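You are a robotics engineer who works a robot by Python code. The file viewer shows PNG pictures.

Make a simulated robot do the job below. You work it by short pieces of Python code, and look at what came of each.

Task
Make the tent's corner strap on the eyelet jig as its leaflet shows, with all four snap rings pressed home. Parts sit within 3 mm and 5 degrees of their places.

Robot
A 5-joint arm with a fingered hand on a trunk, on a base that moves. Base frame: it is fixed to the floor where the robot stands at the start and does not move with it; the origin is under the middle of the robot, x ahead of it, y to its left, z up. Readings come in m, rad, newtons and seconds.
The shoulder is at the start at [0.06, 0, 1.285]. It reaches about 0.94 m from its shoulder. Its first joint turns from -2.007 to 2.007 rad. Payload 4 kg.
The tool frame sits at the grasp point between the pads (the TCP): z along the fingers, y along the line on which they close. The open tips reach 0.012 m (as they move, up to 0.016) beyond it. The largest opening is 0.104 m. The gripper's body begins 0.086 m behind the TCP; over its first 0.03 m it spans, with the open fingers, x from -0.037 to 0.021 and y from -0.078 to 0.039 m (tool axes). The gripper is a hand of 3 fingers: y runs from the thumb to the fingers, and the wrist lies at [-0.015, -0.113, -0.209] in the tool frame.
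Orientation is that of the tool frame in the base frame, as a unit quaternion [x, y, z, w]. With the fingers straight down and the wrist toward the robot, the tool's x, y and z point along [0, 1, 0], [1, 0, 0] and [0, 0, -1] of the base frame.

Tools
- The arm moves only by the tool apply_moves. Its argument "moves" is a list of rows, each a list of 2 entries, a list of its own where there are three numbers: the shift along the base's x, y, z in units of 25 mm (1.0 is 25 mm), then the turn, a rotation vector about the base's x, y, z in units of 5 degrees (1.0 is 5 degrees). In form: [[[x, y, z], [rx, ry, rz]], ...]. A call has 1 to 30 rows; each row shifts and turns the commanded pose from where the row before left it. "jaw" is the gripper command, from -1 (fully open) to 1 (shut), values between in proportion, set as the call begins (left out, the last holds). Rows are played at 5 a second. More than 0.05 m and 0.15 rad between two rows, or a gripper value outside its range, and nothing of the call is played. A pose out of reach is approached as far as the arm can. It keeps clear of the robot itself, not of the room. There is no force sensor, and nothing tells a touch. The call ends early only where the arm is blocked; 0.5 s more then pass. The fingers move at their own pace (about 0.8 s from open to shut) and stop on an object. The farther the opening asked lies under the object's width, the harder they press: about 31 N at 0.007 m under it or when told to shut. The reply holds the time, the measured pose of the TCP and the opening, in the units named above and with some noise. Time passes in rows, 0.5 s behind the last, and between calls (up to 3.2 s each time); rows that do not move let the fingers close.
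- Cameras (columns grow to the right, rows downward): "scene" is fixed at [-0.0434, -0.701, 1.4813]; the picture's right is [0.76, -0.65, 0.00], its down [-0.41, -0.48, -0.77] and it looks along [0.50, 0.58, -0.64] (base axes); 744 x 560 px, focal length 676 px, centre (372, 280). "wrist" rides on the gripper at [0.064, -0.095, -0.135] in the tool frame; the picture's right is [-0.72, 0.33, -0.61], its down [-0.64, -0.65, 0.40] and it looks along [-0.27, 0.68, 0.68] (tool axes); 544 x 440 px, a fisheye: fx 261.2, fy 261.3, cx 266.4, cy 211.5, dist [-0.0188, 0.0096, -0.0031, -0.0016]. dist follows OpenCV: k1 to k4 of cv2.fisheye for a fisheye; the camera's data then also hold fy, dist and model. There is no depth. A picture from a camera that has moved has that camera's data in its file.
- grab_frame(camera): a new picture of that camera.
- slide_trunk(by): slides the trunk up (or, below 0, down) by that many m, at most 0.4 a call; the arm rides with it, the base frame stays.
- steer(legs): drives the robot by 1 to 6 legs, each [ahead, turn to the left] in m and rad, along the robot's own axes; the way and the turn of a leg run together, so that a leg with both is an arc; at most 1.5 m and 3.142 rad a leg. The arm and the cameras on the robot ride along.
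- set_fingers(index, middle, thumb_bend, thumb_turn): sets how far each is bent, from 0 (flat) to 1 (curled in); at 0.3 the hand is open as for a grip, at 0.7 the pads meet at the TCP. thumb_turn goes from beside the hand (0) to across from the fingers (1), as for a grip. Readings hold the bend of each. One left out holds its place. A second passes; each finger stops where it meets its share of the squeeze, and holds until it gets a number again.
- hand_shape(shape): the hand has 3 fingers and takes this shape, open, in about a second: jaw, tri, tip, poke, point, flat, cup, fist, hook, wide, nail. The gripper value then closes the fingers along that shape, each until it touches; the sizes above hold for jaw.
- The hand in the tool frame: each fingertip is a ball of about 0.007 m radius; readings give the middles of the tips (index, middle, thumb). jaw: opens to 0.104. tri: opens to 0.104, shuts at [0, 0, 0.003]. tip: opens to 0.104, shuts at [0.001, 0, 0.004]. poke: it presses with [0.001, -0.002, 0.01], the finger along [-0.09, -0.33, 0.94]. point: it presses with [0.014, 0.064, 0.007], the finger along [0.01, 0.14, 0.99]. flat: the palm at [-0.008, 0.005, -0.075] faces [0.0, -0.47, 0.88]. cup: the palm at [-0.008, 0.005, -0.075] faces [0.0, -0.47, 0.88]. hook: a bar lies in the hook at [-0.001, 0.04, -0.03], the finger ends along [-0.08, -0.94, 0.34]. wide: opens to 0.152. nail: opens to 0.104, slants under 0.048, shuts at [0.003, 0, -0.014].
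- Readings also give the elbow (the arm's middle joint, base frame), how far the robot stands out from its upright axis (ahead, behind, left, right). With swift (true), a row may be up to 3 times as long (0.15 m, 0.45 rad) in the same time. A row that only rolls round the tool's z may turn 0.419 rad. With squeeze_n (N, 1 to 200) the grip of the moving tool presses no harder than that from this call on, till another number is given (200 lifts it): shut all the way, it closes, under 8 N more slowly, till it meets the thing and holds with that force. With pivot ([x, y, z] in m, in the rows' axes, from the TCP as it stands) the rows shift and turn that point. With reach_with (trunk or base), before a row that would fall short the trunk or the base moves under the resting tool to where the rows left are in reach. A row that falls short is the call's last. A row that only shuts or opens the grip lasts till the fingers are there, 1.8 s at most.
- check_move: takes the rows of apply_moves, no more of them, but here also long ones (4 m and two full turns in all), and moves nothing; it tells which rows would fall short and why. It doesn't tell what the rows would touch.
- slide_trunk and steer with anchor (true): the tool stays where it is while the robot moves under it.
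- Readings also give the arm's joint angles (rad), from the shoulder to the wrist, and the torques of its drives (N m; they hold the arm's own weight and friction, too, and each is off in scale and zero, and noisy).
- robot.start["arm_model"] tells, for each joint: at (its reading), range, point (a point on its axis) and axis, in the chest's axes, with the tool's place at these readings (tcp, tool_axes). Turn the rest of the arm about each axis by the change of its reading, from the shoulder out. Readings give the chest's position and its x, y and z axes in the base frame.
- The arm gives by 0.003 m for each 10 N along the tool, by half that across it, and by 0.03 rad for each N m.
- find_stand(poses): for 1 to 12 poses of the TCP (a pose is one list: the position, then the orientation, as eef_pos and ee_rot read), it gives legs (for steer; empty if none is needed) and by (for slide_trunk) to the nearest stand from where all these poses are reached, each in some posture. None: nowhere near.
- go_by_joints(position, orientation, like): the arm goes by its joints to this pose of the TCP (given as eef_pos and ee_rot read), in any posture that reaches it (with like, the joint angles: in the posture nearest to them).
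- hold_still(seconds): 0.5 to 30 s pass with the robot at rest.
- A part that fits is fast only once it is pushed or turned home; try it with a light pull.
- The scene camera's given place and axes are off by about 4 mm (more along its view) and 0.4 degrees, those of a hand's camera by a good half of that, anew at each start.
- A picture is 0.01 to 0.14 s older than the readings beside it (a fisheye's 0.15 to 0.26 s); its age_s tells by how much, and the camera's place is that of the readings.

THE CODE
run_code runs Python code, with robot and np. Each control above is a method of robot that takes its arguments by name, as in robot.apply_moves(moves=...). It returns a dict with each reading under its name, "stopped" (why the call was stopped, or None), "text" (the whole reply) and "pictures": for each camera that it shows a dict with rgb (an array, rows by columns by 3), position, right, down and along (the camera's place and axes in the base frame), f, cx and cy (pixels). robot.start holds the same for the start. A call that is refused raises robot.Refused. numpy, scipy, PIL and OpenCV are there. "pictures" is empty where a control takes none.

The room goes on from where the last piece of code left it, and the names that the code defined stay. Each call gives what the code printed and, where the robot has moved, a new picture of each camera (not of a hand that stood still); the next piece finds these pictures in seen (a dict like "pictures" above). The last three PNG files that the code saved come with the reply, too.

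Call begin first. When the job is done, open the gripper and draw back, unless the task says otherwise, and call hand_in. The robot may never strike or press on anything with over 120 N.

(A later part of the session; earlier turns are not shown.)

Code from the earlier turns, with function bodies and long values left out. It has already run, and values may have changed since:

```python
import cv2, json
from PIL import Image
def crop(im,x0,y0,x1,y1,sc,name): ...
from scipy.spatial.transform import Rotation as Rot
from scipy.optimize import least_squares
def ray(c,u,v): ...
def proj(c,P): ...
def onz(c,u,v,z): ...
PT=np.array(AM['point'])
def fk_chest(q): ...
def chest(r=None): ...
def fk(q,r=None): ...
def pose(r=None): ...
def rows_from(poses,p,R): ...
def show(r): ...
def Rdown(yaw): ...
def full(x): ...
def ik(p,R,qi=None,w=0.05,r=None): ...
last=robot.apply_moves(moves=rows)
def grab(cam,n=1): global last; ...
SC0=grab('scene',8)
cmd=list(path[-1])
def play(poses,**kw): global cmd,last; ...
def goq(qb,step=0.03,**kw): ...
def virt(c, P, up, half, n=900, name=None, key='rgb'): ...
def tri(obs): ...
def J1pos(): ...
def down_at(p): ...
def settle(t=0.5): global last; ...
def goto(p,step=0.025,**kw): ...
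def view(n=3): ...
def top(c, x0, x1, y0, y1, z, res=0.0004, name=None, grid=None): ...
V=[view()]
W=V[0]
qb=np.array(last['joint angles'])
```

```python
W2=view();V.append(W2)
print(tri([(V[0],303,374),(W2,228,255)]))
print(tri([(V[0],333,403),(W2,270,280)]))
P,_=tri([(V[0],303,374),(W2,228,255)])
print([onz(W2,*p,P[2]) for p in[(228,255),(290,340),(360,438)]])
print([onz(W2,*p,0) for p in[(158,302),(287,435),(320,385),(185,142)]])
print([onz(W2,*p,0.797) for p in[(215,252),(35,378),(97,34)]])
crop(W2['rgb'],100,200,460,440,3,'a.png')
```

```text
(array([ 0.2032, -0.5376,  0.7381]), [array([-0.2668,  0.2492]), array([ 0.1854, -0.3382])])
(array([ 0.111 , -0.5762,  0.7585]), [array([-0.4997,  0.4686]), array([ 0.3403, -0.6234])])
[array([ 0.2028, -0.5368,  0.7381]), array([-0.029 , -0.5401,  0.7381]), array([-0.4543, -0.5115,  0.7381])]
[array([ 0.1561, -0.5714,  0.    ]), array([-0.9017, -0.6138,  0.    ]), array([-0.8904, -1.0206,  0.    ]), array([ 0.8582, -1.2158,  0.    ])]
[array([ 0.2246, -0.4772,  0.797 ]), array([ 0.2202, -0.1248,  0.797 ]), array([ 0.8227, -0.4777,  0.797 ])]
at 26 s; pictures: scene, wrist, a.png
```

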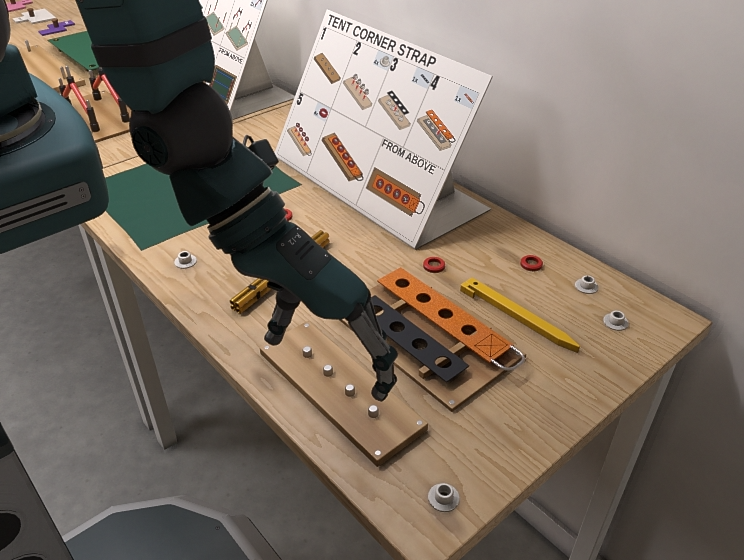

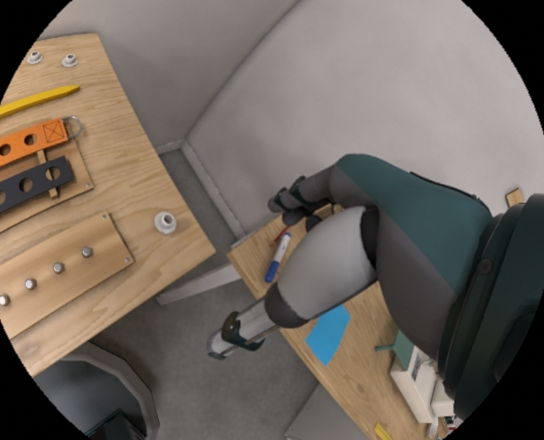

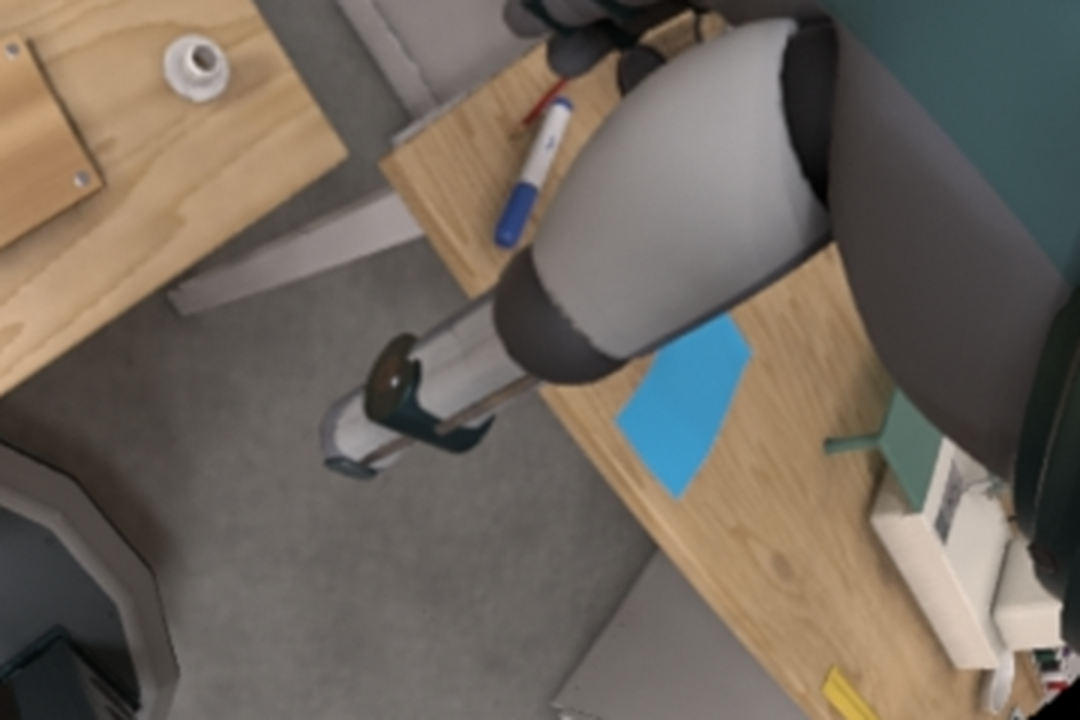

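```python
cmd=list(pose())
goto([0.40,-0.25,1.0])
qb=np.array(last['joint angles']);qb[0]=-0.9;goq(qb);show(last)
tx,ty=-0.05,-0.189
h=np.arctan2(ty,tx);d=np.hypot(tx,ty)
last=robot.steer(legs=[[0,h],[d,0]]);print(last['text'])
```

```text
t 33.4 stop None pos [0.3139, 0.3399, 0.9986] rot [0.332, 0.943, -0.004, -0.002] open 0.1038 q [-0.895, 0.567, 0.0, 2.396, 0.0, -0.461, 0.002] tq [-0.63, -12.66, 0.04, -2.52, -0.1, -0.76, 0.1] chest [-0.0004, 0.0015, 1.2852]
clock: 39.7
eef_pos: [0.1838, -0.5824, 0.9984]
ee_rot: [0.954, 0.3, 0.001, -0.005]
opening: 0.1038
shape: jaw
bend: [0.3, 0.3, 0.3, 0.97]
fingertips: [[0.0063, 0.0579, 0.0029], [-0.0117, 0.059, 0.0037], [0.0003, -0.0591, 0.0023]]
joint angles: [-0.897, 0.567, 0.0, 2.398, 0.0, -0.459, 0.003]
joint torques: [-0.17, -13.41, 0.29, -2.41, -0.1, -0.73, 0.12]
elbow: [0.0511, -0.4199, 1.5508]
trunk travel left (down, up): [-0.798, 0.192]
robot x, y, heading: [-0.054, -0.186, -1.855]
stands out: [0.377, 0.286, 0.402, 0.326]
chest position: [-0.0553, -0.1876, 1.2861]
chest axes: [[-0.2828, -0.9592, -0.0005], [0.9592, -0.2828, -0.0002], [0.0, -0.0006, 1.0]]
at 40 s; pictures: scene, wrist
```

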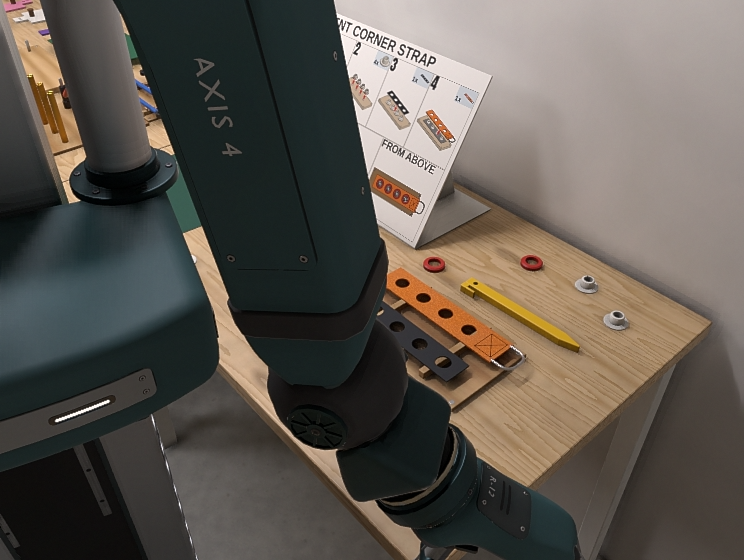

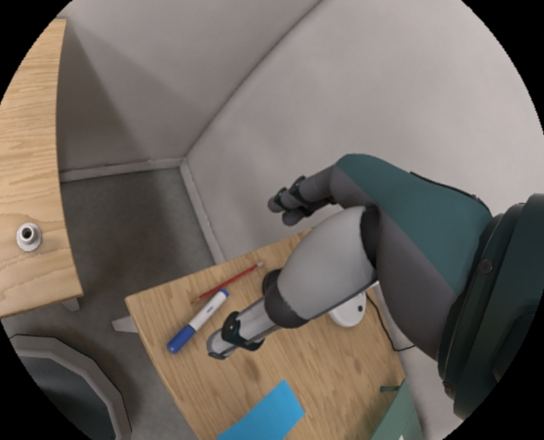

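```python
last=robot.steer(legs=[[0,1.035]]);settle(1);print(last['text']);print(J1pos());cmd=list(pose())
```

```text
clock: 43.8
eef_pos: [0.4096, -0.1793, 0.9989]
ee_rot: [0.679, 0.734, -0.002, -0.003]
opening: 0.1038
shape: jaw
bend: [0.3, 0.3, 0.3, 0.97]
fingertips: [[0.0063, 0.0579, 0.0029], [-0.0117, 0.059, 0.0037], [0.0003, -0.0591, 0.0023]]
joint angles: [-0.897, 0.565, 0.0, 2.396, 0.0, -0.457, 0.005]
joint torques: [-0.3, -13.27, 0.49, -2.4, -0.14, -0.72, 0.07]
elbow: [0.201, -0.2121, 1.5502]
trunk travel left (down, up): [-0.798, 0.192]
robot x, y, heading: [-0.0529, -0.1857, -0.815]
stands out: [0.377, 0.286, 0.403, 0.326]
chest position: [-0.0551, -0.1849, 1.2846]
chest axes: [[0.6856, -0.728, 0.0], [0.728, 0.6856, -0.0002], [0.0001, 0.0001, 1.0]]
[-0.014  -0.2287  1.1847]
at 44 s; pictures: scene, wrist
```

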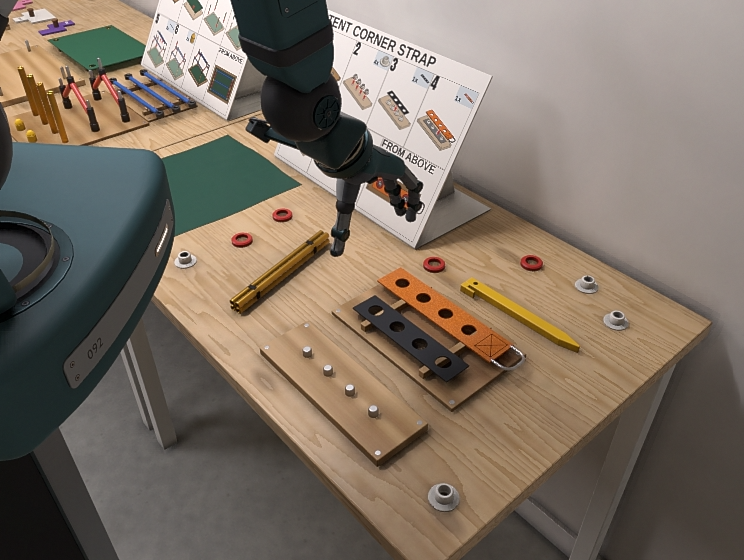

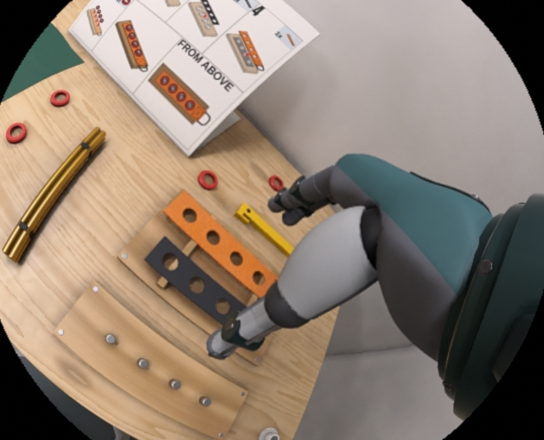

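```python
last=robot.slide_trunk(by=0.04);settle();cmd=list(pose());show(last)
def reach(p):
    q,e1,e2=ik(*down_at(p));return q,e1,e2
def safe(p):
    q,e1,e2=reach(p);return e1<0.001 and e2<0.02 and q[3]<2.53 and q[3]>0.25
V=[]
for p in [[0.42,-0.22,1.0],[0.42,-0.33,0.98],[0.50,-0.33,0.92],[0.50,-0.22,0.92],[0.36,-0.22,0.92],[0.34,-0.33,0.90],[0.33,-0.14,0.90],[0.42,-0.05,0.98]]:
    print(p,safe(p),reach(p)[0])
    if safe(p):
        goto(p);V.append(view());print('   ',np.array(last['eef_pos'])-p,Rot.from_matrix(pose()[1]@cmd[1].T).as_rotvec(),last['chest position'])
def sheet(cs,name,cols=3):
    ims=[c['rgb'] if isinstance(c,dict) else c for c in cs]
    while len(ims)%cols: ims.append(np.zeros_like(ims[0]))
    Image.fromarray(np.vstack([np.hstack(ims[i:i+cols]) for i in range(0,len(ims),cols)])).save(name)
sheet(V,'a.png')
```

```text
t 45.1 stop None pos [0.4095, -0.1785, 1.0395] rot [0.679, 0.734, -0.001, -0.004] open 0.1038 q [-0.897, 0.557, 0.0, 2.396, 0.0, -0.45, 0.005] tq [-0.09, -13.45, 0.2, -2.25, -0.13, -0.7, 0.06] chest [-0.054, -0.186, 1.3223]
[0.42, -0.22, 1.0] True [-0.803   0.6978  0.      2.3438  0.     -0.5461  0.0001]
    [-0.0011 -0.0005 -0.0012] [-0.0028  0.0057  0.0008] [-0.054, -0.186, 1.3224]
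[0.42, -0.33, 0.98] True [-0.5538  0.7723  0.      2.2851  0.     -0.5619  0.0001]
    [-0.0009 -0.0003 -0.0009] [0.0007 0.0056 0.0003] [-0.054, -0.186, 1.3224]
[0.5, -0.33, 0.92] True [-0.5935  1.0107  0.      1.9471  0.     -0.4622  0.    ]
    [-0.0001  0.0007 -0.0018] [0.0003 0.0028 0.0007] [-0.0539, -0.186, 1.3224]
[0.5, -0.22, 0.92] True [-0.8049  1.0027  0.      1.9799  0.     -0.4871  0.0001]
    [-0.0013 -0.0002 -0.0024] [-0.0028  0.0028  0.0046] [-0.054, -0.1859, 1.3224]
[0.36, -0.22, 0.92] True [-0.8008  0.9703  0.      2.3939  0.     -0.8687  0.0001]
    [ 0.0011 -0.0002  0.0018] [-0.0071  0.0015  0.0059] [-0.054, -0.186, 1.3224]
[0.34, -0.33, 0.9] True [-0.4975  1.0436  0.      2.3693  0.     -0.9172  0.0001]
    [ 0.0007 -0.001  -0.0006] [-0.0035  0.0049  0.0038] [-0.054, -0.186, 1.3224]
[0.33, -0.14, 0.9] True [-1.0289  1.0517  0.      2.3997  0.     -0.9559  0.    ]
!!! clock: 59.9
eef_pos: [0.3322, -0.1666, 0.8991]
ee_rot: [0.656, 0.755, -0.003, -0.001]
opening: 0.1038
shape: jaw
bend: [0.3, 0.3, 0.3, 0.97]
fingertips: [[0.0063, 0.0579, 0.0029], [-0.0117, 0.059, 0.0037], [0.0003, -0.0591, 0.0023]]
joint angles: [-0.953, 1.056, 0.0, 2.403, 0.0, -0.958, -0.005]
joint torques: [-0.54, -14.6, 0.51, 0.98, -0.12, -0.68, 0.09]
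elbow: [0.2988, -0.1845, 1.4571]
out of reach, approached as far as the arm can: row 8 (row 8: the arm would meet the robot's body; short by 0.023 m and 0.07 rad)
joints allow a turn about the tool's z of: [0.0, 0.0]
trunk travel left (down, up): [-0.838, 0.152]
robot x, y, heading: [-0.0529, -0.1857, -0.815]
stands out: [0.317, 0.286, 0.357, 0.326]
chest position: [-0.0539, -0.1863, 1.3224]
chest axes: [[0.6856, -0.7279, -0.0003], [0.7279, 0.6856, 0.0], [0.0002, -0.0002, 1.0]]
    [ 0.003  -0.0264 -0.001 ] [0. 0. 0.] [-0.054, -0.1859, 1.3224]
[0.42, -0.05, 0.98] True [-1.1765  0.7895  0.      2.2086  0.     -0.5025  0.0001]
!!! clock: 60.9
eef_pos: [0.333, -0.1665, 0.899]
ee_rot: [0.656, 0.755, -0.003, -0.001]
opening: 0.1038
shape: jaw
bend: [0.3, 0.3, 0.3, 0.97]
fingertips: [[0.0063, 0.0579, 0.0029], [-0.0117, 0.059, 0.0037], [0.0003, -0.0591, 0.0023]]
joint angles: [-0.953, 1.058, 0.0, 2.403, 0.0, -0.958, -0.003]
joint torques: [0.14, -14.65, 0.38, 1.35, -0.08, -0.74, 0.05]
elbow: [0.295, -0.186, 1.4564]
out of reach, approached as far as the arm can: row 1 (row 1: the arm would meet the robot's body; short by 0.024 m and 0.035 rad)
joints allow a turn about the tool's z of: [0.0, 0.0]
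trunk travel left (down, up): [-0.838, 0.152]
robot x, y, heading: [-0.0529, -0.1857, -0.815]
stands out: [0.316, 0.286, 0.357, 0.326]
chest position: [-0.054, -0.1859, 1.3224]
chest axes: [[0.6857, -0.7279, 0.0], [0.7279, 0.6857, -0.0002], [0.0001, 0.0001, 1.0]]
    [-0.087  -0.1166 -0.081 ] [0. 0. 0.] [-0.054, -0.186, 1.3224]
at 62 s; pictures: scene, wrist, a.png
```

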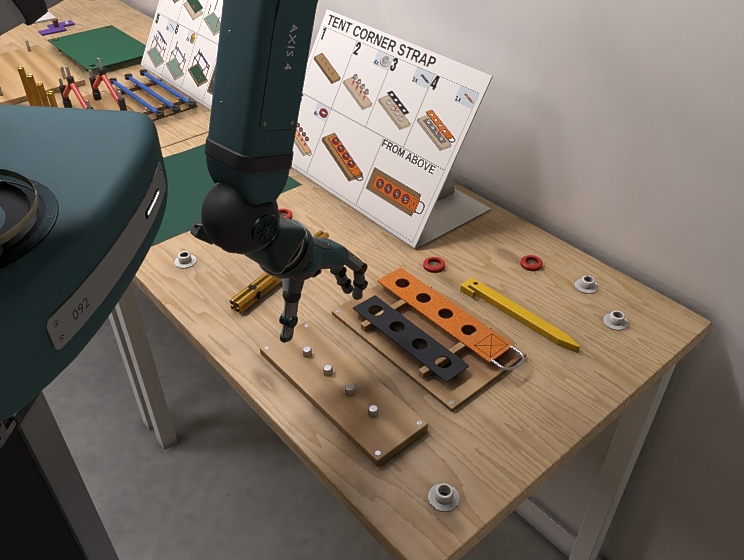

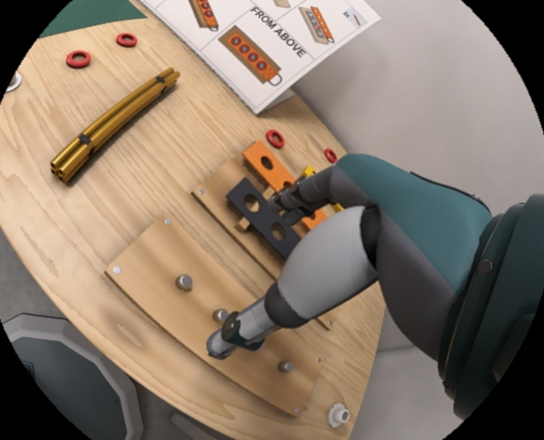

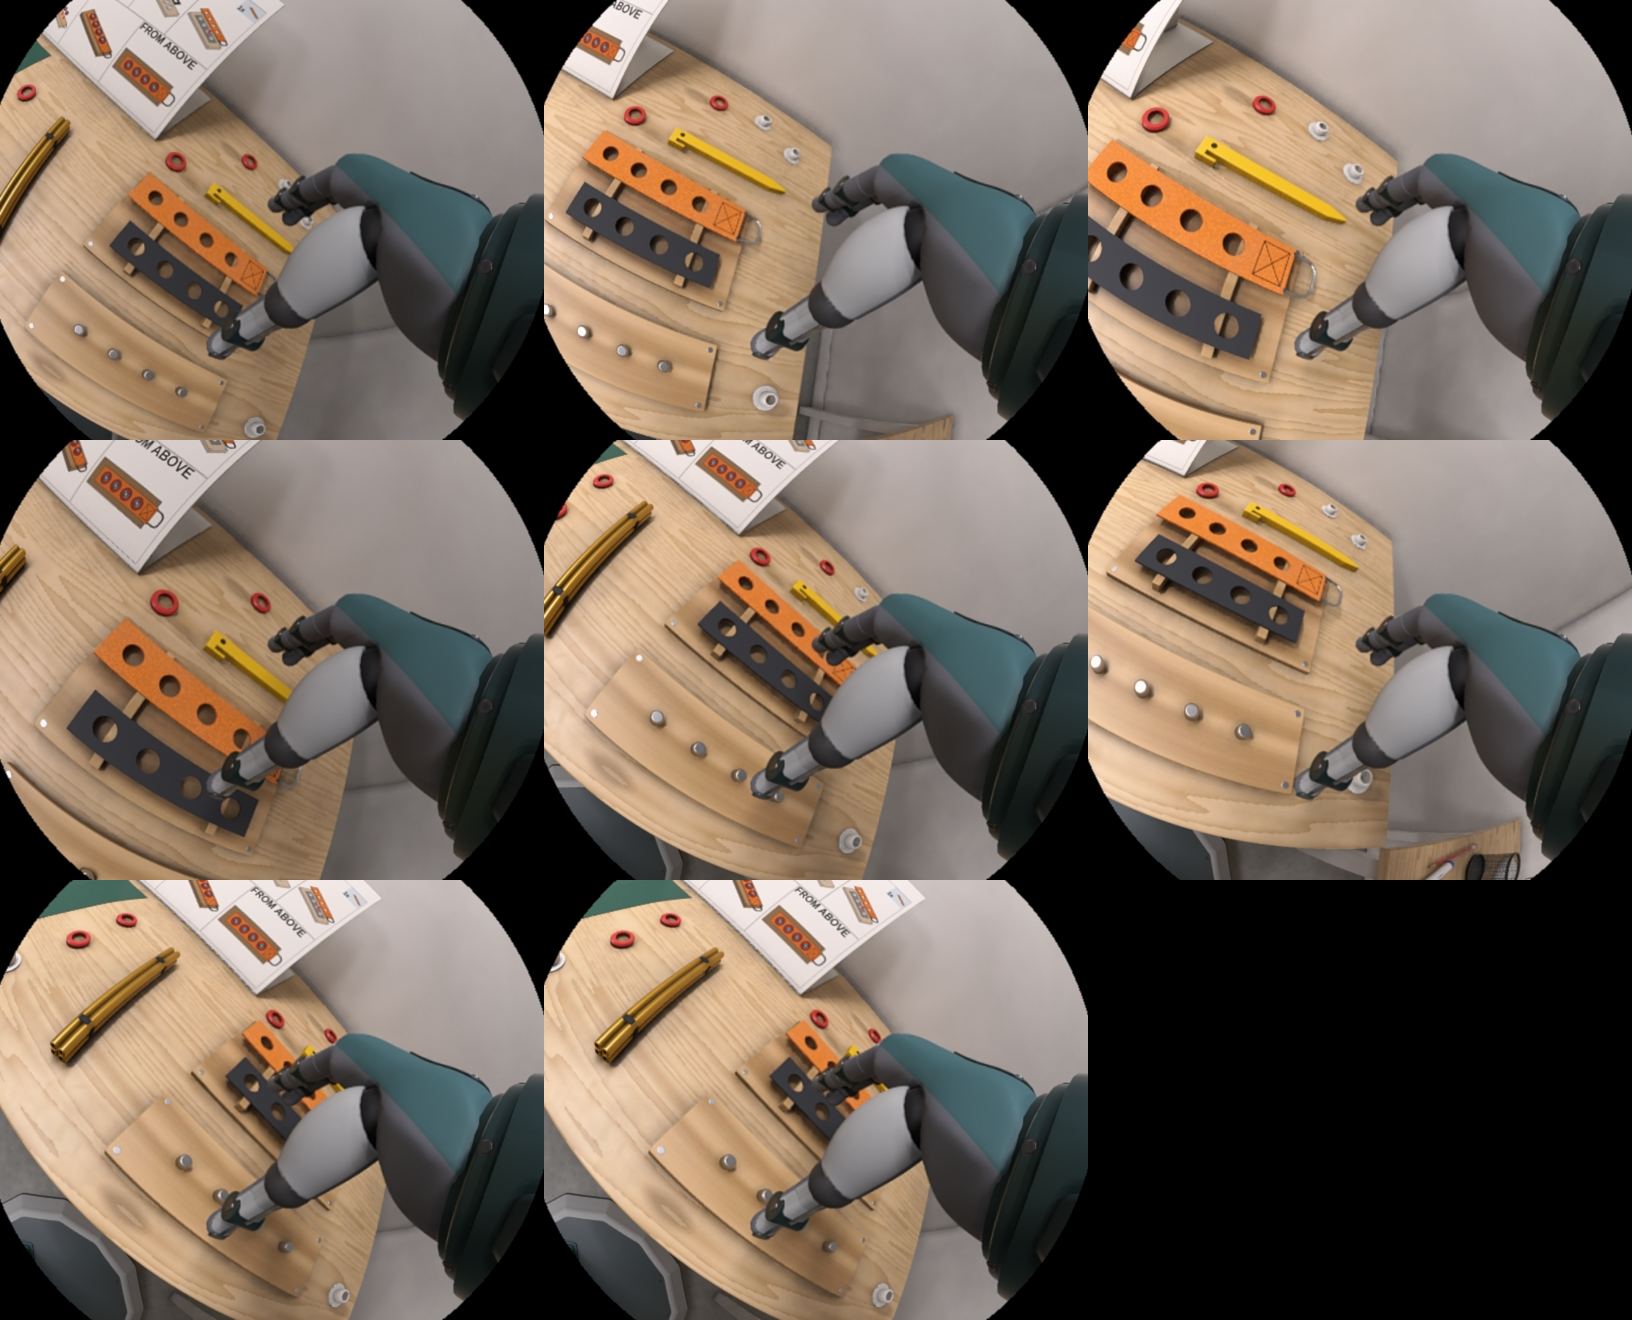

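```python
V_old=V
cmd=list(pose())
goto([0.42,-0.20,0.93]);goto([0.42,-0.22,1.0])
qb=np.array(last['joint angles']);qb[0]=-0.1;goq(qb)
c=np.array(last['chest position'][:2]);d=c-[-0.11,-0.231];h=np.arctan2(d[1],d[0])
last=robot.steer(legs=[[0,h-last['robot x, y, heading'][2]]]);print(last['robot x, y, heading'])
last=robot.steer(legs=[[-np.linalg.norm(d),0]]);print(last['robot x, y, heading'],last['stopped'])
last=robot.steer(legs=[[0,-last['robot x, y, heading'][2]]]);settle(1);print(last['text']);print(J1pos());cmd=list(pose())
```

```text
[-0.0568, -0.1829, 0.696]
[-0.1103, -0.2296, 0.702] None
clock: 75.8
eef_pos: [0.378, -0.1755, 1.0018]
ee_rot: [0.671, 0.742, -0.002, 0.002]
opening: 0.1038
shape: jaw
bend: [0.3, 0.3, 0.3, 0.97]
fingertips: [[0.0063, 0.0579, 0.0029], [-0.0117, 0.059, 0.0037], [0.0003, -0.0591, 0.0023]]
joint angles: [-0.096, 0.695, 0.0, 2.353, 0.0, -0.553, -0.01]
joint torques: [-0.17, -14.55, 0.09, -1.59, -0.1, -0.72, 0.06]
elbow: [0.1957, -0.2124, 1.5593]
trunk travel left (down, up): [-0.836, 0.154]
robot x, y, heading: [-0.1095, -0.231, -0.003]
stands out: [0.564, 0.286, 0.326, 0.326]
chest position: [-0.1089, -0.2312, 1.3229]
chest axes: [[1.0, -0.0026, 0.0], [0.0026, 1.0, -0.0001], [0.0, 0.0001, 1.0]]
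[-0.0489 -0.2315  1.223 ]
at 76 s; pictures: scene, wrist
```

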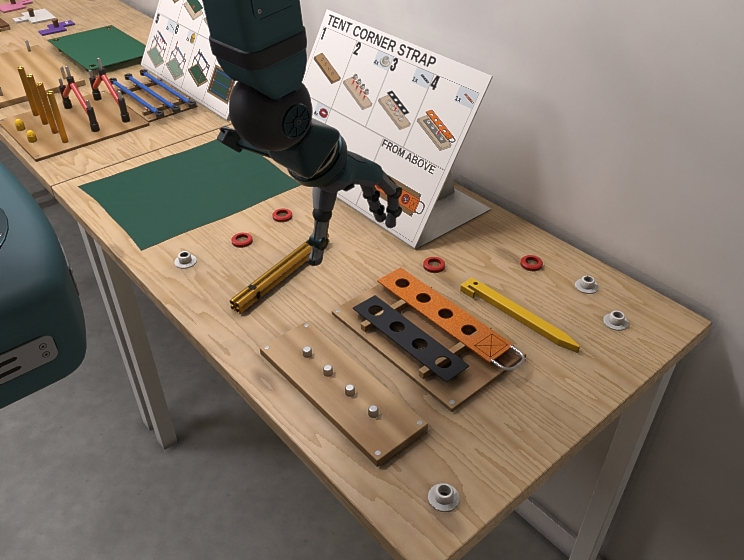

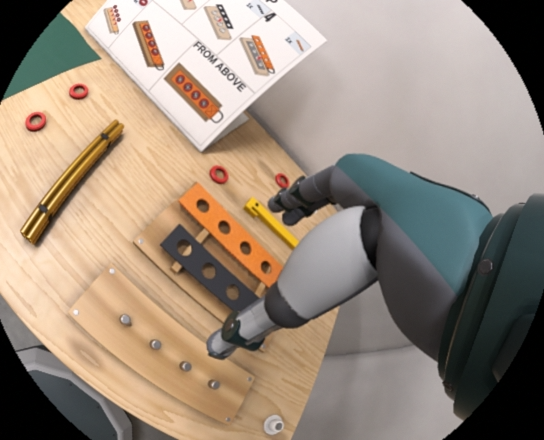

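```python
def chk(p):
    t=robot.check_move(moves=rows_from([down_at(p)],*cmd))['text'];return t.split('\n')[0][:230]
for p in [[0.317,-0.147,0.82],[0.317,-0.147,0.92],[0.317,-0.285,0.82],[0.317,-0.216,0.92],[0.305,-0.42,0.81],[0.305,-0.42,0.9],[0.297,0.167,0.81],[0.297,0.167,0.9],[0.71,-0.38,0.81],[0.746,-0.30,0.81],[0.725,-0.21,0.81],[0.6,-0.11,0.81],[0.495,0.17,0.81]]:
    print(p,reach(p)[0],chk(p))
```

```text
[0.317, -0.147, 0.82] [-0.1894  1.2998  0.      2.1595  0.     -0.9636 -0.    ] every row is in reach
[0.317, -0.147, 0.92] [-0.1894  0.9712  0.      2.3865  0.     -0.8621 -0.    ] every row is in reach
[0.317, -0.285, 0.82] [ 0.1834  1.3038  0.      2.1726  0.     -0.9807 -0.    ] every row is in reach
[0.317, -0.216, 0.92] [-0.0037  0.9754  0.      2.4106  0.     -0.8903 -0.    ] every row is in reach
[0.305, -0.42, 0.81] [ 0.5245  1.3163  0.      2.0728  0.     -0.8935 -0.    ] every row is in reach
[0.305, -0.42, 0.9] [ 0.5244  1.0318  0.      2.28    0.     -0.8162  0.    ] every row is in reach
[0.297, 0.167, 0.81] [-0.8299  1.3294  0.      1.7039  0.     -0.5377  0.    ] every row is in reach
[0.297, 0.167, 0.9] [-0.8299  1.0731  0.      1.8954  0.     -0.4729  0.    ] every row is in reach
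[0.71, -0.38, 0.81] [0.2107 1.9487 0.     0.2147 0.     0.1384 0.0086] would fall short: row 1 (row 1: the arm is stretched; short by 0.03 m and 0.017 rad; the last pose is in reach with the trunk moved by -0.1 m; with reach_with the robot looks for a place from which the rows are in reach)
[0.746, -0.3, 0.81] [ 0.1031  1.9784  0.      0.2147  0.     -0.0361  0.0102] would fall short: row 1 (row 1: the arm is stretched; short by 0.053 m and 0.017 rad; the last pose is in reach with the trunk moved by -0.2 m; with reach_with the robot looks for a place from which the rows are in reach)
[0.725, -0.21, 0.81] [-0.0103  1.9499  0.      0.2147  0.      0.1312  0.0088] would fall short: row 1 (row 1: the arm is stretched; short by 0.03 m and 0.0 rad; the last pose is in reach with the trunk moved by -0.1 m; with reach_with the robot looks for a place from which the rows are in reach)
[0.6, -0.11, 0.81] [-0.1648  1.4965  0.      1.1366  0.     -0.1375  0.    ] every row is in reach
[0.495, 0.17, 0.81] [-0.6161  1.5328  0.      1.0425  0.     -0.0796  0.    ] would fall short: row 1 (row 1: the arm can't take that pose from this posture; short by 0.288 m and 0.367 rad; another posture of the arm reaches the last pose; with reach_with the robot looks for a place from which the rows are
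at 76 s; pictures: scene, wrist
```

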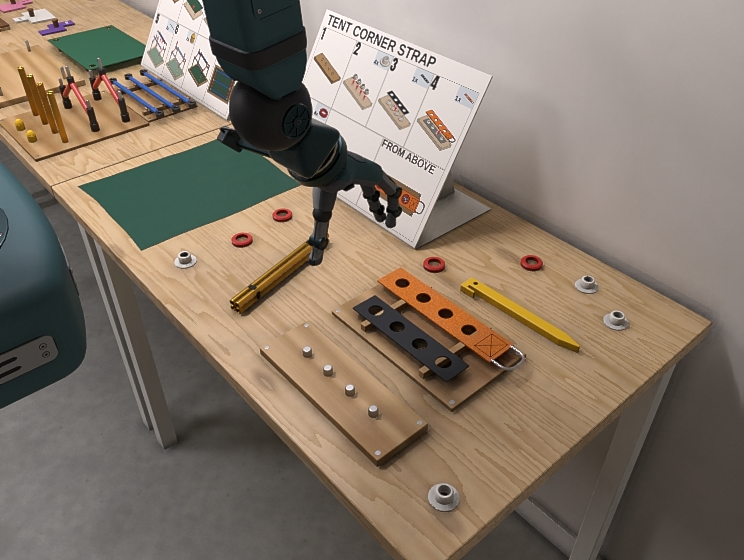

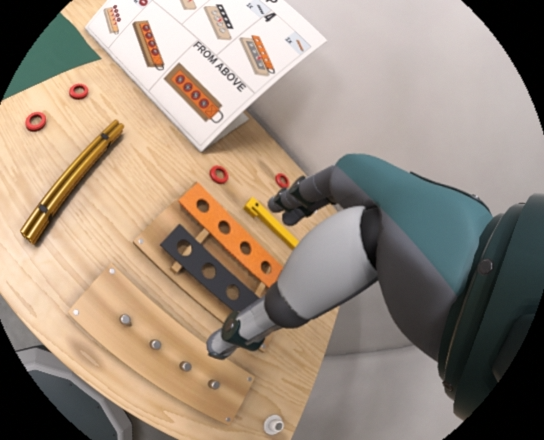

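```python
V=[];SV=[]
def both():
    V.append(view());c=grab('scene',2);c['r']=V[-1]['r'];SV.append(c)
for p in [[0.42,-0.33,0.98],[0.50,-0.33,0.90],[0.50,-0.22,0.90],[0.36,-0.22,0.90],[0.34,-0.35,0.88],[0.32,-0.16,0.88],[0.32,0.0,0.92],[0.42,-0.22,0.96]]:
    if not goto(p): break
    both();print(p,np.array(last['eef_pos'])-p,Rot.from_matrix(pose()[1]@cmd[1].T).as_rotvec(),last['chest position'])
qn=reach([0.42,-0.25,0.96])[0]
for d6,d7 in[(0,0.6),(0,-0.6),(0.45,0),(-0.35,0)]:
    q=qn.copy();q[5]+=d6;q[6]+=d7
    print(fk(q)[0])
    if fk(q)[0][2]<0.90: continue
    if not goq(q): break
    both()
goq(qn)
sheet(V,'a.png',4)
```

```text
[0.42, -0.33, 0.98] [-0.0002 -0.0017 -0.0012] [-0.0012  0.0016 -0.0026] [-0.1089, -0.2314, 1.3229]
[0.5, -0.33, 0.9] [-0.0004 -0.0006 -0.0007] [-0.0016 -0.0013 -0.0012] [-0.1087, -0.2313, 1.3229]
[0.5, -0.22, 0.9] [-0.0003 -0.0001 -0.0012] [0.     0.     0.0006] [-0.1088, -0.2312, 1.3229]
[0.36, -0.22, 0.9] [ 0.0008 -0.0006  0.0008] [0.     0.     0.0001] [-0.1089, -0.2313, 1.3229]
[0.34, -0.35, 0.88] [ 0.0015 -0.0018 -0.0005] [ 0.0012 -0.0016 -0.0041] [-0.1089, -0.2313, 1.3229]
[0.32, -0.16, 0.88] [0.0007 0.0001 0.0011] [ 0.0017 -0.0041 -0.0031] [-0.1089, -0.2312, 1.3229]
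[0.32, 0.0, 0.92] [-0.0008 -0.     -0.0001] [-0.0003 -0.0045  0.0004] [-0.1089, -0.2311, 1.3229]
[0.42, -0.22, 0.96] [-0.001  -0.0018 -0.0008] [-0.0014 -0.0014  0.0035] [-0.1089, -0.2313, 1.3229]
[ 0.4329 -0.2336  0.9688]
[ 0.4166 -0.2724  0.9587]
[ 0.318  -0.2427  0.9315]
[ 0.4848 -0.2545  1.0116]
at 111 s; pictures: scene, wrist
```

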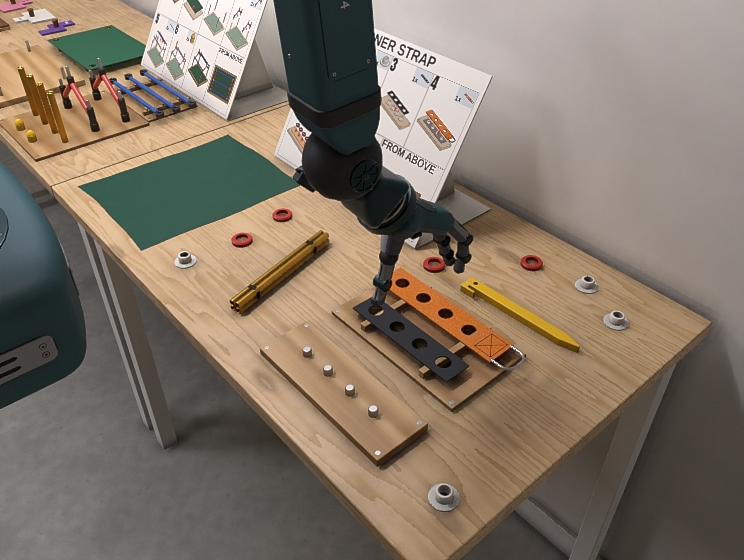

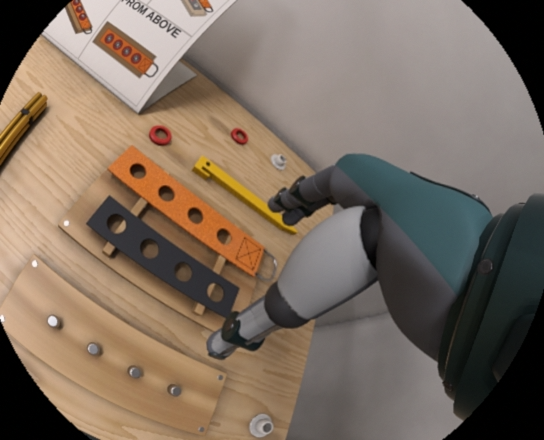

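```python
from scipy.ndimage import map_coordinates,gaussian_filter1d
def samp(c,P):
    uv=proj(c,P);im=c.get('fl',None)
    if im is None: im=c['rgb'].astype(float)
    return np.stack([map_coordinates(im[...,k],[uv[...,1],uv[...,0]],order=1,mode='constant') for k in range(3)],-1)
# mask of hand and rim in the wrist picture
st=np.array([v['fl'] for v in V]);sdv=st.std(0).mean(-1)
HM=cv2.dilate(cv2.morphologyEx(((sdv<9)&(st.mean(0).mean(-1)<125)|(st.mean(0).mean(-1)<30)).astype(np.uint8),cv2.MORPH_OPEN,np.ones((3,3))),np.ones((7,7)))
cv2.fillPoly(HM,[np.array([[203,350],[222,315],[265,290],[285,250],[310,225],[280,228],[264,205],[295,175],[345,150],[544,150],[544,440],[440,440],[380,300],[300,332],[265,350],[215,365]])],1)
def fitcirc(c,C,r,chan,sign,w=0.004,it=3,fixr=False,mask=True):
    C=np.array(C,float);an=np.linspace(0,2*np.pi,48,endpoint=False);U=np.stack([np.cos(an),np.sin(an),0*an],-1)
    for k in range(it):
        ww=w if k==0 else min(w,0.0025)
        ds=np.arange(-ww,ww+1e-9,0.0001);P=C+U[:,None,:]*(r+ds)[None,:,None]
        uv=proj(c,P);H,Wd=c['rgb'].shape[:2]
        if uv[...,0].min()<1 or uv[...,1].min()<1 or uv[...,0].max()>Wd-2 or uv[...,1].max()>H-2: return None
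        if mask and c.get('model')=='fisheye' and HM[uv[...,1].astype(int),uv[...,0].astype(int)].any(): return None
        g=sign*gaussian_filter1d(chan(samp(c,P)),4,axis=1,order=1,mode='nearest')
        j=g.argmax(1);wt=g.max(1);ok=(j>1)&(j<len(ds)-2)&(wt>0.25*np.median(wt))&(wt>0)
        if ok.sum()<24: return None
        E=(C+U*(r+ds[j])[:,None])[ok,:2]
        f=lambda x:np.linalg.norm(E-x[:2],axis=1)-(r if fixr else x[2])
        o=least_squares(f,[C[0],C[1],r],loss='cauchy',f_scale=0.0003,x_scale=0.001);C[:2]=o.x[:2]
        if not fixr: r=o.x[2]
    return C,r,np.median(np.abs(f(o.x)))
chR=lambda a:a[...,0]-a[...,2]
chL=lambda a:a.mean(-1)
chRed=lambda a:a[...,0]-a[...,1]*1.3
chB=lambda a:(a[...,2]-a[...,0])/(a.mean(-1)+20)*100
FE={}
for i in range(4):
    FE['o%d'%i]=([0.516,-0.127-0.046*i,0.822],0.011,chR,1)
    FE['b%d'%i]=([0.443,-0.148-0.046*i,0.822],0.011,chB,1)
FE['r3']=([0.5985,-0.112,0.802],0.015,chRed,-1);FE['r4']=([0.722,-0.21,0.802],0.015,chRed,-1)
FE['r1']=([0.399,0.151,0.802],0.015,chRed,-1);FE['r2']=([0.495,0.168,0.802],0.015,chRed,-1)
for k,(C,r,ch,sg) in FE.items():
    print(k)
    for i,c in enumerate([SC0]+V):
        o=fitcirc(c,C,r,ch,sg,w=0.007)
        if o and k in('o0','o2','b1','r3'): print('   ',i,o[0],'%.4f %.5f'%o[1:])
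sheet(V,'a.png',4)
```

```text
o0
    0 [ 0.5103 -0.1291  0.822 ] 0.0101 0.00018
    1 [ 0.5162 -0.1288  0.822 ] 0.0104 0.00013
    2 [ 0.5152 -0.1267  0.822 ] 0.0108 0.00010
    3 [ 0.5144 -0.1274  0.822 ] 0.0109 0.00010
    4 [ 0.5165 -0.1268  0.822 ] 0.0102 0.00025
    5 [ 0.5174 -0.1259  0.822 ] 0.0102 0.00025
    6 [ 0.5166 -0.1296  0.822 ] 0.0099 0.00048
    8 [ 0.5167 -0.1276  0.822 ] 0.0105 0.00019
    9 [ 0.5141 -0.1266  0.822 ] 0.0105 0.00011
    10 [ 0.5167 -0.1275  0.822 ] 0.0103 0.00023
    11 [ 0.5174 -0.1287  0.822 ] 0.0103 0.00023
    12 [ 0.5143 -0.1285  0.822 ] 0.0106 0.00010
b0
o1
b1
    0 [ 0.4387 -0.1956  0.822 ] 0.0095 0.00023
    1 [ 0.4439 -0.1968  0.822 ] 0.0109 0.00011
    2 [ 0.4427 -0.1948  0.822 ] 0.0111 0.00017
    3 [ 0.4417 -0.1947  0.822 ] 0.0112 0.00019
    4 [ 0.4429 -0.1938  0.822 ] 0.0109 0.00019
    5 [ 0.4439 -0.1941  0.822 ] 0.0107 0.00030
    7 [ 0.4419 -0.1935  0.822 ] 0.0109 0.00045
    8 [ 0.4437 -0.1952  0.822 ] 0.0112 0.00011
    9 [ 0.4421 -0.1942  0.822 ] 0.0113 0.00019
    10 [ 0.4436 -0.1955  0.822 ] 0.0110 0.00019
    11 [ 0.4444 -0.1962  0.822 ] 0.0112 0.00011
    12 [ 0.442 -0.196  0.822] 0.0110 0.00011
o2
    0 [ 0.5107 -0.2206  0.822 ] 0.0099 0.00021
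    1 [ 0.5167 -0.2212  0.822 ] 0.0105 0.00019
    2 [ 0.5153 -0.2197  0.822 ] 0.0108 0.00010
    3 [ 0.5146 -0.2202  0.822 ] 0.0109 0.00012
    5 [ 0.5179 -0.219   0.822 ] 0.0103 0.00022
    7 [ 0.5164 -0.2212  0.822 ] 0.0097 0.00046
    8 [ 0.5169 -0.2204  0.822 ] 0.0107 0.00019
    9 [ 0.515  -0.2188  0.822 ] 0.0107 0.00019
    10 [ 0.5171 -0.2205  0.822 ] 0.0105 0.00025
    11 [ 0.5177 -0.2215  0.822 ] 0.0105 0.00020
    12 [ 0.5145 -0.2207  0.822 ] 0.0106 0.00011
b2
o3
b3
r3
    0 [ 0.5977 -0.1118  0.802 ] 0.0195 0.00112
    1 [ 0.6059 -0.1094  0.802 ] 0.0192 0.00041
    2 [ 0.6048 -0.1076  0.802 ] 0.0193 0.00054
    3 [ 0.6047 -0.1083  0.802 ] 0.0192 0.00034
    4 [ 0.6042 -0.1081  0.802 ] 0.0189 0.00030
    5 [ 0.6044 -0.1081  0.802 ] 0.0185 0.00067
    6 [ 0.6046 -0.1114  0.802 ] 0.0184 0.00073
    8 [ 0.6069 -0.109   0.802 ] 0.0189 0.00046
    9 [ 0.6042 -0.1076  0.802 ] 0.0190 0.00045
    10 [ 0.6059 -0.1084  0.802 ] 0.0194 0.00043
    11 [ 0.6075 -0.11    0.802 ] 0.0190 0.00033
    12 [ 0.6036 -0.1096  0.802 ] 0.0192 0.00056
r4
r1
r2
at 111 s; pictures: none, as the robot has not moved
```

```python
def blob(c,P,rad,chan,thr=0.5):
    # centroid of a feature in a small pinhole view
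    a=np.array(P)-c['position'];a/=np.linalg.norm(a);r=np.cross(a,[0,1,0.01]);r/=np.linalg.norm(r);d=np.cross(a,r)
    P=np.array(P,float)
    for it in range(3):
        g=np.linspace(-rad,rad,81);X,Y=np.meshgrid(g,g);Q=P+X[...,None]*r+Y[...,None]*d
        uv=proj(c,Q);H,Wd=c['rgb'].shape[:2]
        if uv.min()<1 or uv[...,0].max()>Wd-2 or uv[...,1].max()>H-2: return None
        if c.get('model')=='fisheye' and HM[uv[...,1].astype(int),uv[...,0].astype(int)].any(): return None
        v=chan(samp(c,Q));rr=np.hypot(X,Y);bg=np.median(v[(rr>0.8*rad)&(rr<rad)]);pk=np.percentile(v[rr<rad],97)
        m=((v>bg+thr*(pk-bg))&(rr<rad)).astype(np.uint8)
        n,lab,stt,cen=cv2.connectedComponentsWithStats(m)
        if n<2: return None
        k=1+stt[1:,4].argmax();m=lab==k
        P=P+X[m].mean()*r+Y[m].mean()*d
    return proj(c,P)
chG=lambda a:(a[...,2]-a[...,0])/(a.mean(-1)+10)
BL={'s0':([0.354,-0.098,0.81],0.007),'s1':([0.355,-0.331,0.81],0.007),'s2':([0.286,-0.331,0.81],0.007),'s3':([0.286,-0.098,0.81],0.007),'s4':([0.412,-0.10,0.803],0.007),'s5':([0.413,-0.328,0.803],0.007)}
for i in range(4): BL['p%d'%i]=([0.320,-0.146-0.046*i,0.816],0.015)
for k in('r1','r2','r3','r4'): FE[k]=(FE[k][0],0.019,chRed,-1)
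def getobs(c,X=None):
    o={}
    for k,(C,r,ch,sg) in FE.items():
        if X is not None and k in X: C=X[k]
        f=fitcirc(c,C,r,ch,sg,w=0.007 if X is None else 0.003)
        if f and f[2]<0.0008 and abs(f[1]-r)<0.002: o[k]=proj(c,f[0])
    for k,(C,rad) in BL.items():
        if X is not None and k in X: C=X[k]
        f=blob(c,C,rad,chG)
        if f is not None: o[k]=f
    return o
def adj(c,x,y=None):
    # x: shift and turn in the camera's own axes; y: shift and turn in base axes
    B=np.array([c['right'],c['down'],c['along']]).T;B=Rot.from_matrix(B).as_matrix()
    p=c['position']+B@x[:3];B=B@Rot.from_rotvec(x[3:6]).as_matrix()
    if y is not None: p=p+y[:3];B=Rot.from_rotvec(y[3:]).as_matrix()@B
    d=dict(c);d['position']=p;d['right'],d['down'],d['along']=B.T;return d
def BA(cams,obs,X0,pv=(0.0005,0.0015)):
    keys=[k for k in X0 if sum(k in o for o in obs)>=2];nw=len(cams)-1
    def un(x): return x[:6],x[6:12],x[12:12+6*nw].reshape(-1,6),x[12+6*nw:].reshape(-1,3)
    def f(x,det=False):
        xs,xw,Y,P=un(x);res=[];dd=[]
        for i,(c,o) in enumerate(zip(cams,obs)):
            cc=adj(c,xs) if i==0 else adj(c,xw,Y[i-1])
            ks=[k for k in o if k in keys];e=proj(cc,P[[keys.index(k) for k in ks]])-np.array([o[k] for k in ks]);res.append(e.ravel()/0.3);dd.append(dict(zip(ks,e)))
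        if det: return dd
        return np.r_[np.concatenate(res),xs/np.r_[[0.004]*3,[0.007]*3],xw/np.r_[[0.0025]*3,[0.004]*3],(Y/np.r_[[pv[0]]*3,[pv[1]]*3]).ravel()]
    x0=np.r_[np.zeros(12+6*nw),np.array([X0[k] for k in keys]).ravel()]
    o=least_squares(f,x0,loss='soft_l1',x_scale=0.001);xs,xw,Y,P=un(o.x)
    cov=np.linalg.inv(o.jac.T@o.jac);print('sd',np.sqrt(np.diag(cov))[:12])
    return xs,xw,Y,dict(zip(keys,P)),f(o.x,True)
X0={k:v[0] for k,v in {**FE,**BL}.items()}
cams=[SC0]+V;obs=[getobs(c) for c in cams]
XS,XW,Y,X,dd=BA(cams,obs,X0)
obs=[getobs(adj(c,XS if i==0 else XW),X) for i,c in enumerate(cams)]
XS,XW,Y,X,dd=BA(cams,obs,{**X0,**X})
print(XS,XW);print(Y*1000)
for k in X: print(k,X[k],len([1 for d in dd if k in d]),np.sqrt(np.mean([d[k]**2 for d in dd if k in d])).round(2), dd[0].get(k))
```

```text
sd [0.0023 0.0026 0.0022 0.0027 0.0025 0.0025 0.0009 0.0008 0.0011 0.0017 0.0016 0.0018]
sd [0.0021 0.0024 0.0022 0.0024 0.0022 0.0022 0.0009 0.0008 0.0012 0.0018 0.0016 0.0018]
[ 0.002   0.0016 -0.0028  0.0052  0.0008 -0.0005] [-0.0007 -0.0009  0.0014  0.001  -0.0004 -0.0021]
[[-0.4706  1.0199  0.2598  1.8431  1.319  -0.4043]
 [ 0.186   0.2082 -0.0395  0.0775 -0.3316 -0.0754]
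 [ 0.8302 -0.3473 -0.4971 -0.1319 -1.4121  0.4395]
 [-0.8424 -1.1078  0.5298 -0.8544 -0.4634 -0.163 ]
 [-0.5547 -0.2374  0.115  -0.6566  0.8438 -0.7747]
 [ 0.1554  0.6587  0.0052  1.4464 -0.1367  0.9934]
 [ 0.4018 -0.6353 -0.0504 -1.3615  0.0848 -0.6115]
 [-0.2291 -0.2076 -0.5382 -0.4598  1.1939  1.1908]
 [ 0.2799 -0.2762  0.275  -0.8583 -0.215  -0.6605]
 [ 0.1575  0.1474 -0.4393  0.4856 -0.4182 -0.3899]
 [-0.2323  0.2887 -0.1283  0.4627  0.7544  0.9005]
 [ 0.1137  0.6763  0.3862  0.9774 -0.9277  0.3898]]
o0 [ 0.5158 -0.1271  0.8224] 12 0.09 [-0.1261  0.0895]
b0 [ 0.444  -0.1489  0.8214] 11 0.16 [-0.3062 -0.0887]
o1 [ 0.5161 -0.1732  0.8224] 12 0.04 [-0.0369 -0.0107]
b1 [ 0.4442 -0.1945  0.8211] 12 0.21 [0.2492 0.5088]
o2 [ 0.5164 -0.2193  0.8224] 12 0.08 [-0.0415 -0.1095]
b2 [ 0.4444 -0.2405  0.8211] 10 0.18 [0.1106 0.4836]
o3 [ 0.5167 -0.2654  0.8223] 10 0.11 [ 0.0021 -0.1591]
b3 [ 0.4444 -0.2853  0.8219] 7 0.25 [0.1842 0.2871]
r3 [ 0.6037 -0.1087  0.8045] 6 0.17 None
r4 [ 0.7228 -0.2091  0.8087] 2 0.15 None
r1 [0.4045 0.157  0.7992] 3 0.17 [ 0.1777 -0.073 ]
r2 [0.4998 0.1731 0.8005] 4 0.1 [ 0.0024 -0.1276]
s0 [ 0.3527 -0.1001  0.8144] 7 0.09 [-0.0621 -0.0979]
s1 [ 0.3539 -0.3342  0.8137] 7 0.11 [ 0.0275 -0.1816]
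s2 [ 0.2847 -0.3346  0.814 ] 7 0.1 [-0.0196 -0.1904]
s3 [ 0.2836 -0.1004  0.8144] 6 0.14 [-0.0615  0.047 ]
s4 [ 0.4115 -0.0996  0.808 ] 8 0.06 [-0.052  -0.0081]
s5 [ 0.4125 -0.3338  0.8078] 7 0.16 [-0.0015 -0.3784]
p0 [ 0.3184 -0.1481  0.8242] 8 0.1 [-0.0562 -0.0095]
p1 [ 0.3186 -0.1943  0.8243] 8 0.05 [-0.0304 -0.0117]
p2 [ 0.3189 -0.2402  0.8239] 7 0.08 [-0.0699  0.1391]
p3 [ 0.3192 -0.2865  0.8233] 8 0.18 [0.1346 0.3031]
at 111 s; pictures: none, as the robot has not moved
```

```python
VC=[adj(c,XW,Y[i]) for i,c in enumerate(V)];SC=adj(SC0,XS)
def circ(C,r,n=60):
    an=np.linspace(0,2*np.pi,n);return np.array(C)+r*np.stack([np.cos(an),np.sin(an),0*an],-1)
def zoom(c,P,half=0.03,n=450,curves=(),pts=(),up=(0,0,1),gam=1.0):
    P=np.array(P,float);a=P-c['position'];D=np.linalg.norm(a);a/=D;r=np.cross(a,up);r/=np.linalg.norm(r);d=np.cross(a,r)
    o=virt(c,P,up,half,n,key='fl' if 'fl' in c else 'rgb')
    if gam!=1: o=(255*(o/255.)**gam).astype(np.uint8)
    o=np.ascontiguousarray(o)
    def pj(Q):
        e=np.asarray(Q)-c['position'];t=D/(e@a);return np.stack([(e@r*t+half),(e@d*t+half)],-1)/(2*half)*(n-1)
    cols=[(0,255,0),(0,255,255),(255,0,255),(255,255,0),(0,100,255)]
    for i,cu in enumerate(curves):
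        for u in pj(cu): cv2.circle(o,tuple(int(round(t)) for t in u),1,cols[i%5],-1)
    for i,p in enumerate(pts): cv2.drawMarker(o,tuple(int(round(t)) for t in pj(p)),cols[i%5],0,10,1)
    return o
E1,_=tri([(SC,443.5,491),(VC[4],*proj(VC[4],onz(SC,443.5,491,0.818)))]);print(E1)
ims=[]
for c in[SC,VC[3],VC[4]]:
    p=X['p1'];ims.append(zoom(c,p,0.025,curves=[circ([p[0],p[1],0.8135],0.006,30),circ([p[0],p[1],0.8275],0.006,30)]))
for c in[SC,VC[0],VC[3]]:
    ims.append(zoom(c,E1-[0,0,0.008],0.03,curves=[circ([*E1[:2],0.818],0.009,30),circ([*E1[:2],0.802],0.018,30)]))
sheet(ims,'a.png',3)
```

```text
[ 0.3043 -0.4251  0.818 ]
at 111 s; pictures: a.png
```

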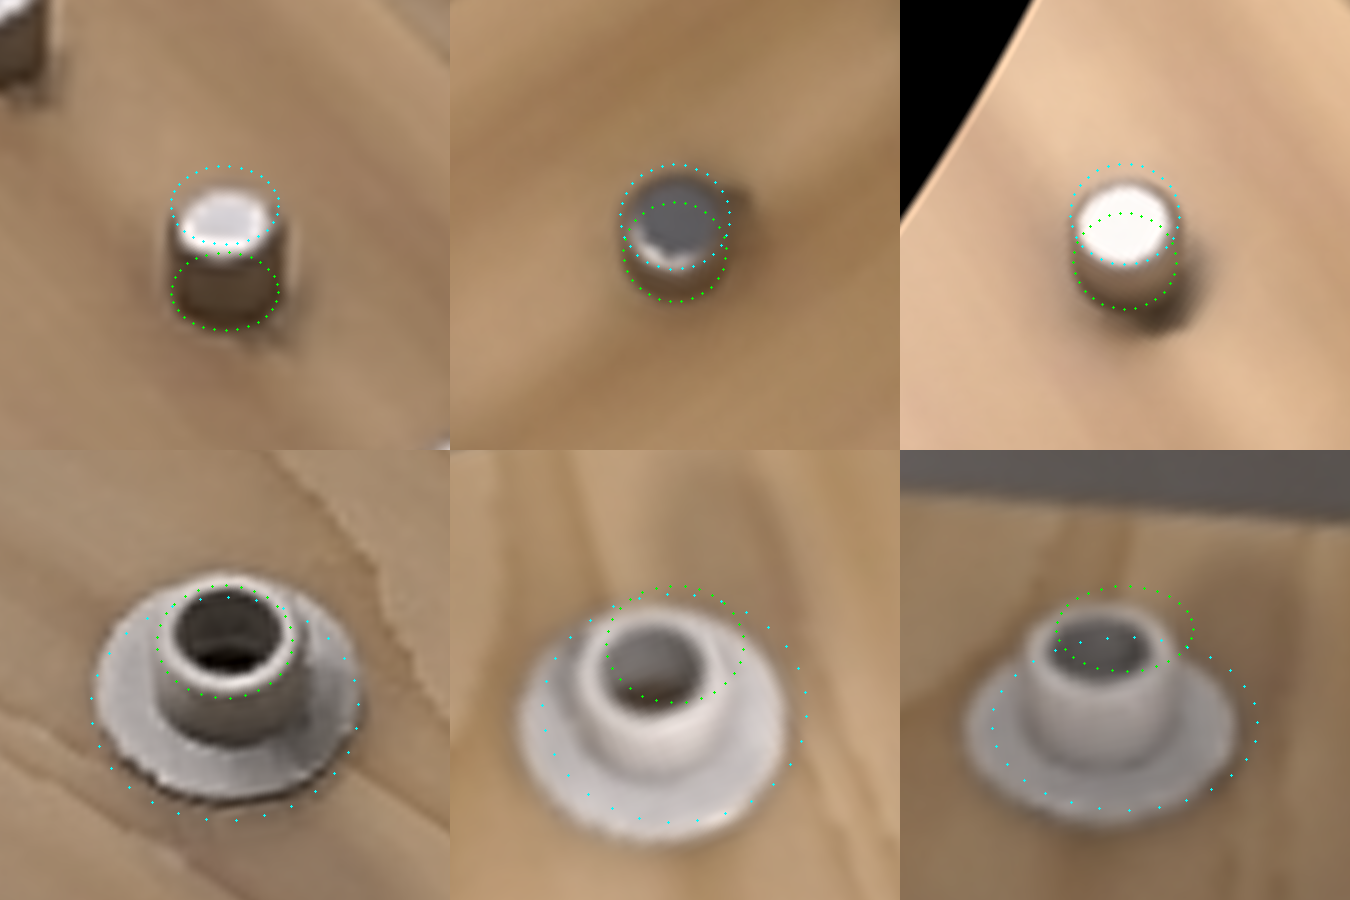

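```python
def unz(c,P,u,v,half=0.03,n=450,up=(0,0,1)):
    P=np.array(P,float);a=P-c['position'];a/=np.linalg.norm(a);r=np.cross(a,up);r/=np.linalg.norm(r);d=np.cross(a,r)
    return (c,*proj(c,P+(u/(n-1)*2-1)*half*r+(v/(n-1)*2-1)*half*d))
Pz=E1-[0,0,0.008]
print('top',tri([unz(SC,Pz,227,183),unz(VC[0],Pz,204,216),unz(VC[3],Pz,201,198)]))
print('flange',tri([unz(SC,Pz,227,240),unz(VC[0],Pz,202,280),unz(VC[3],Pz,200,278)]))
def tips(r=None):
    r=r or last;p,R=pose(r);return p+np.array(r['fingertips'])@R.T
def ball(c,P,r=0.007):
    a=P-c['position'];a/=np.linalg.norm(a);u=np.cross(a,[0,0.1,1]);u/=np.linalg.norm(u);v=np.cross(a,u);an=np.linspace(0,2*np.pi,30)
    return P+r*(np.cos(an)[:,None]*u+np.sin(an)[:,None]*v)
goto([0.40,-0.38,0.88]);r=robot.apply_moves(moves=[[[0,0,0],[0,0,0]]]*5,jaw=0.3)
def look(n=2):
    w=view(n);sc=grab('scene',n);sc['r']=w['r'];return adj(w,XW),adj(sc,XS)
w,sc=look();print(last['text'])
T=tips();p=pose()[0]
sheet([zoom(c,p,0.045,700,curves=[ball(c,t) for t in T],pts=[p],gam=0.7) for c in(w,sc)],'a.png',2)
```

```text
top (array([ 0.3072, -0.4236,  0.8154]), [array([ 0.2687, -0.083 ]), array([-0.1639,  0.1203]), array([-0.0175,  0.046 ])])
flange (array([ 0.3076, -0.4231,  0.8011]), [array([ 0.1668, -0.2591]), array([0.3937, 0.3948]), array([-0.483 , -0.1962])])
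clock: 116.0
eef_pos: [0.4002, -0.3812, 0.8807]
ee_rot: [0.819, 0.574, 0.0, 0.001]
opening: 0.0375
shape: jaw
bend: [0.56, 0.56, 0.55, 1.0]
fingertips: [[0.0062, 0.0246, 0.004], [-0.0107, 0.0247, 0.0047], [-0.0003, -0.0265, 0.0036]]
joint angles: [0.353, 1.098, 0.0, 2.037, 0.0, -0.639, -0.003]
joint torques: [0.09, -17.2, 0.59, -1.22, -0.06, -0.72, 0.08]
elbow: [0.2496, -0.3417, 1.4463]
trunk travel left (down, up): [-0.836, 0.154]
robot x, y, heading: [-0.1095, -0.231, -0.004]
stands out: [0.566, 0.286, 0.326, 0.326]
chest position: [-0.1089, -0.2313, 1.3229]
chest axes: [[1.0, -0.0027, 0.0], [0.0027, 1.0, 0.0], [0.0, 0.0, 1.0]]
at 116 s; pictures: scene, wrist, a.png
```

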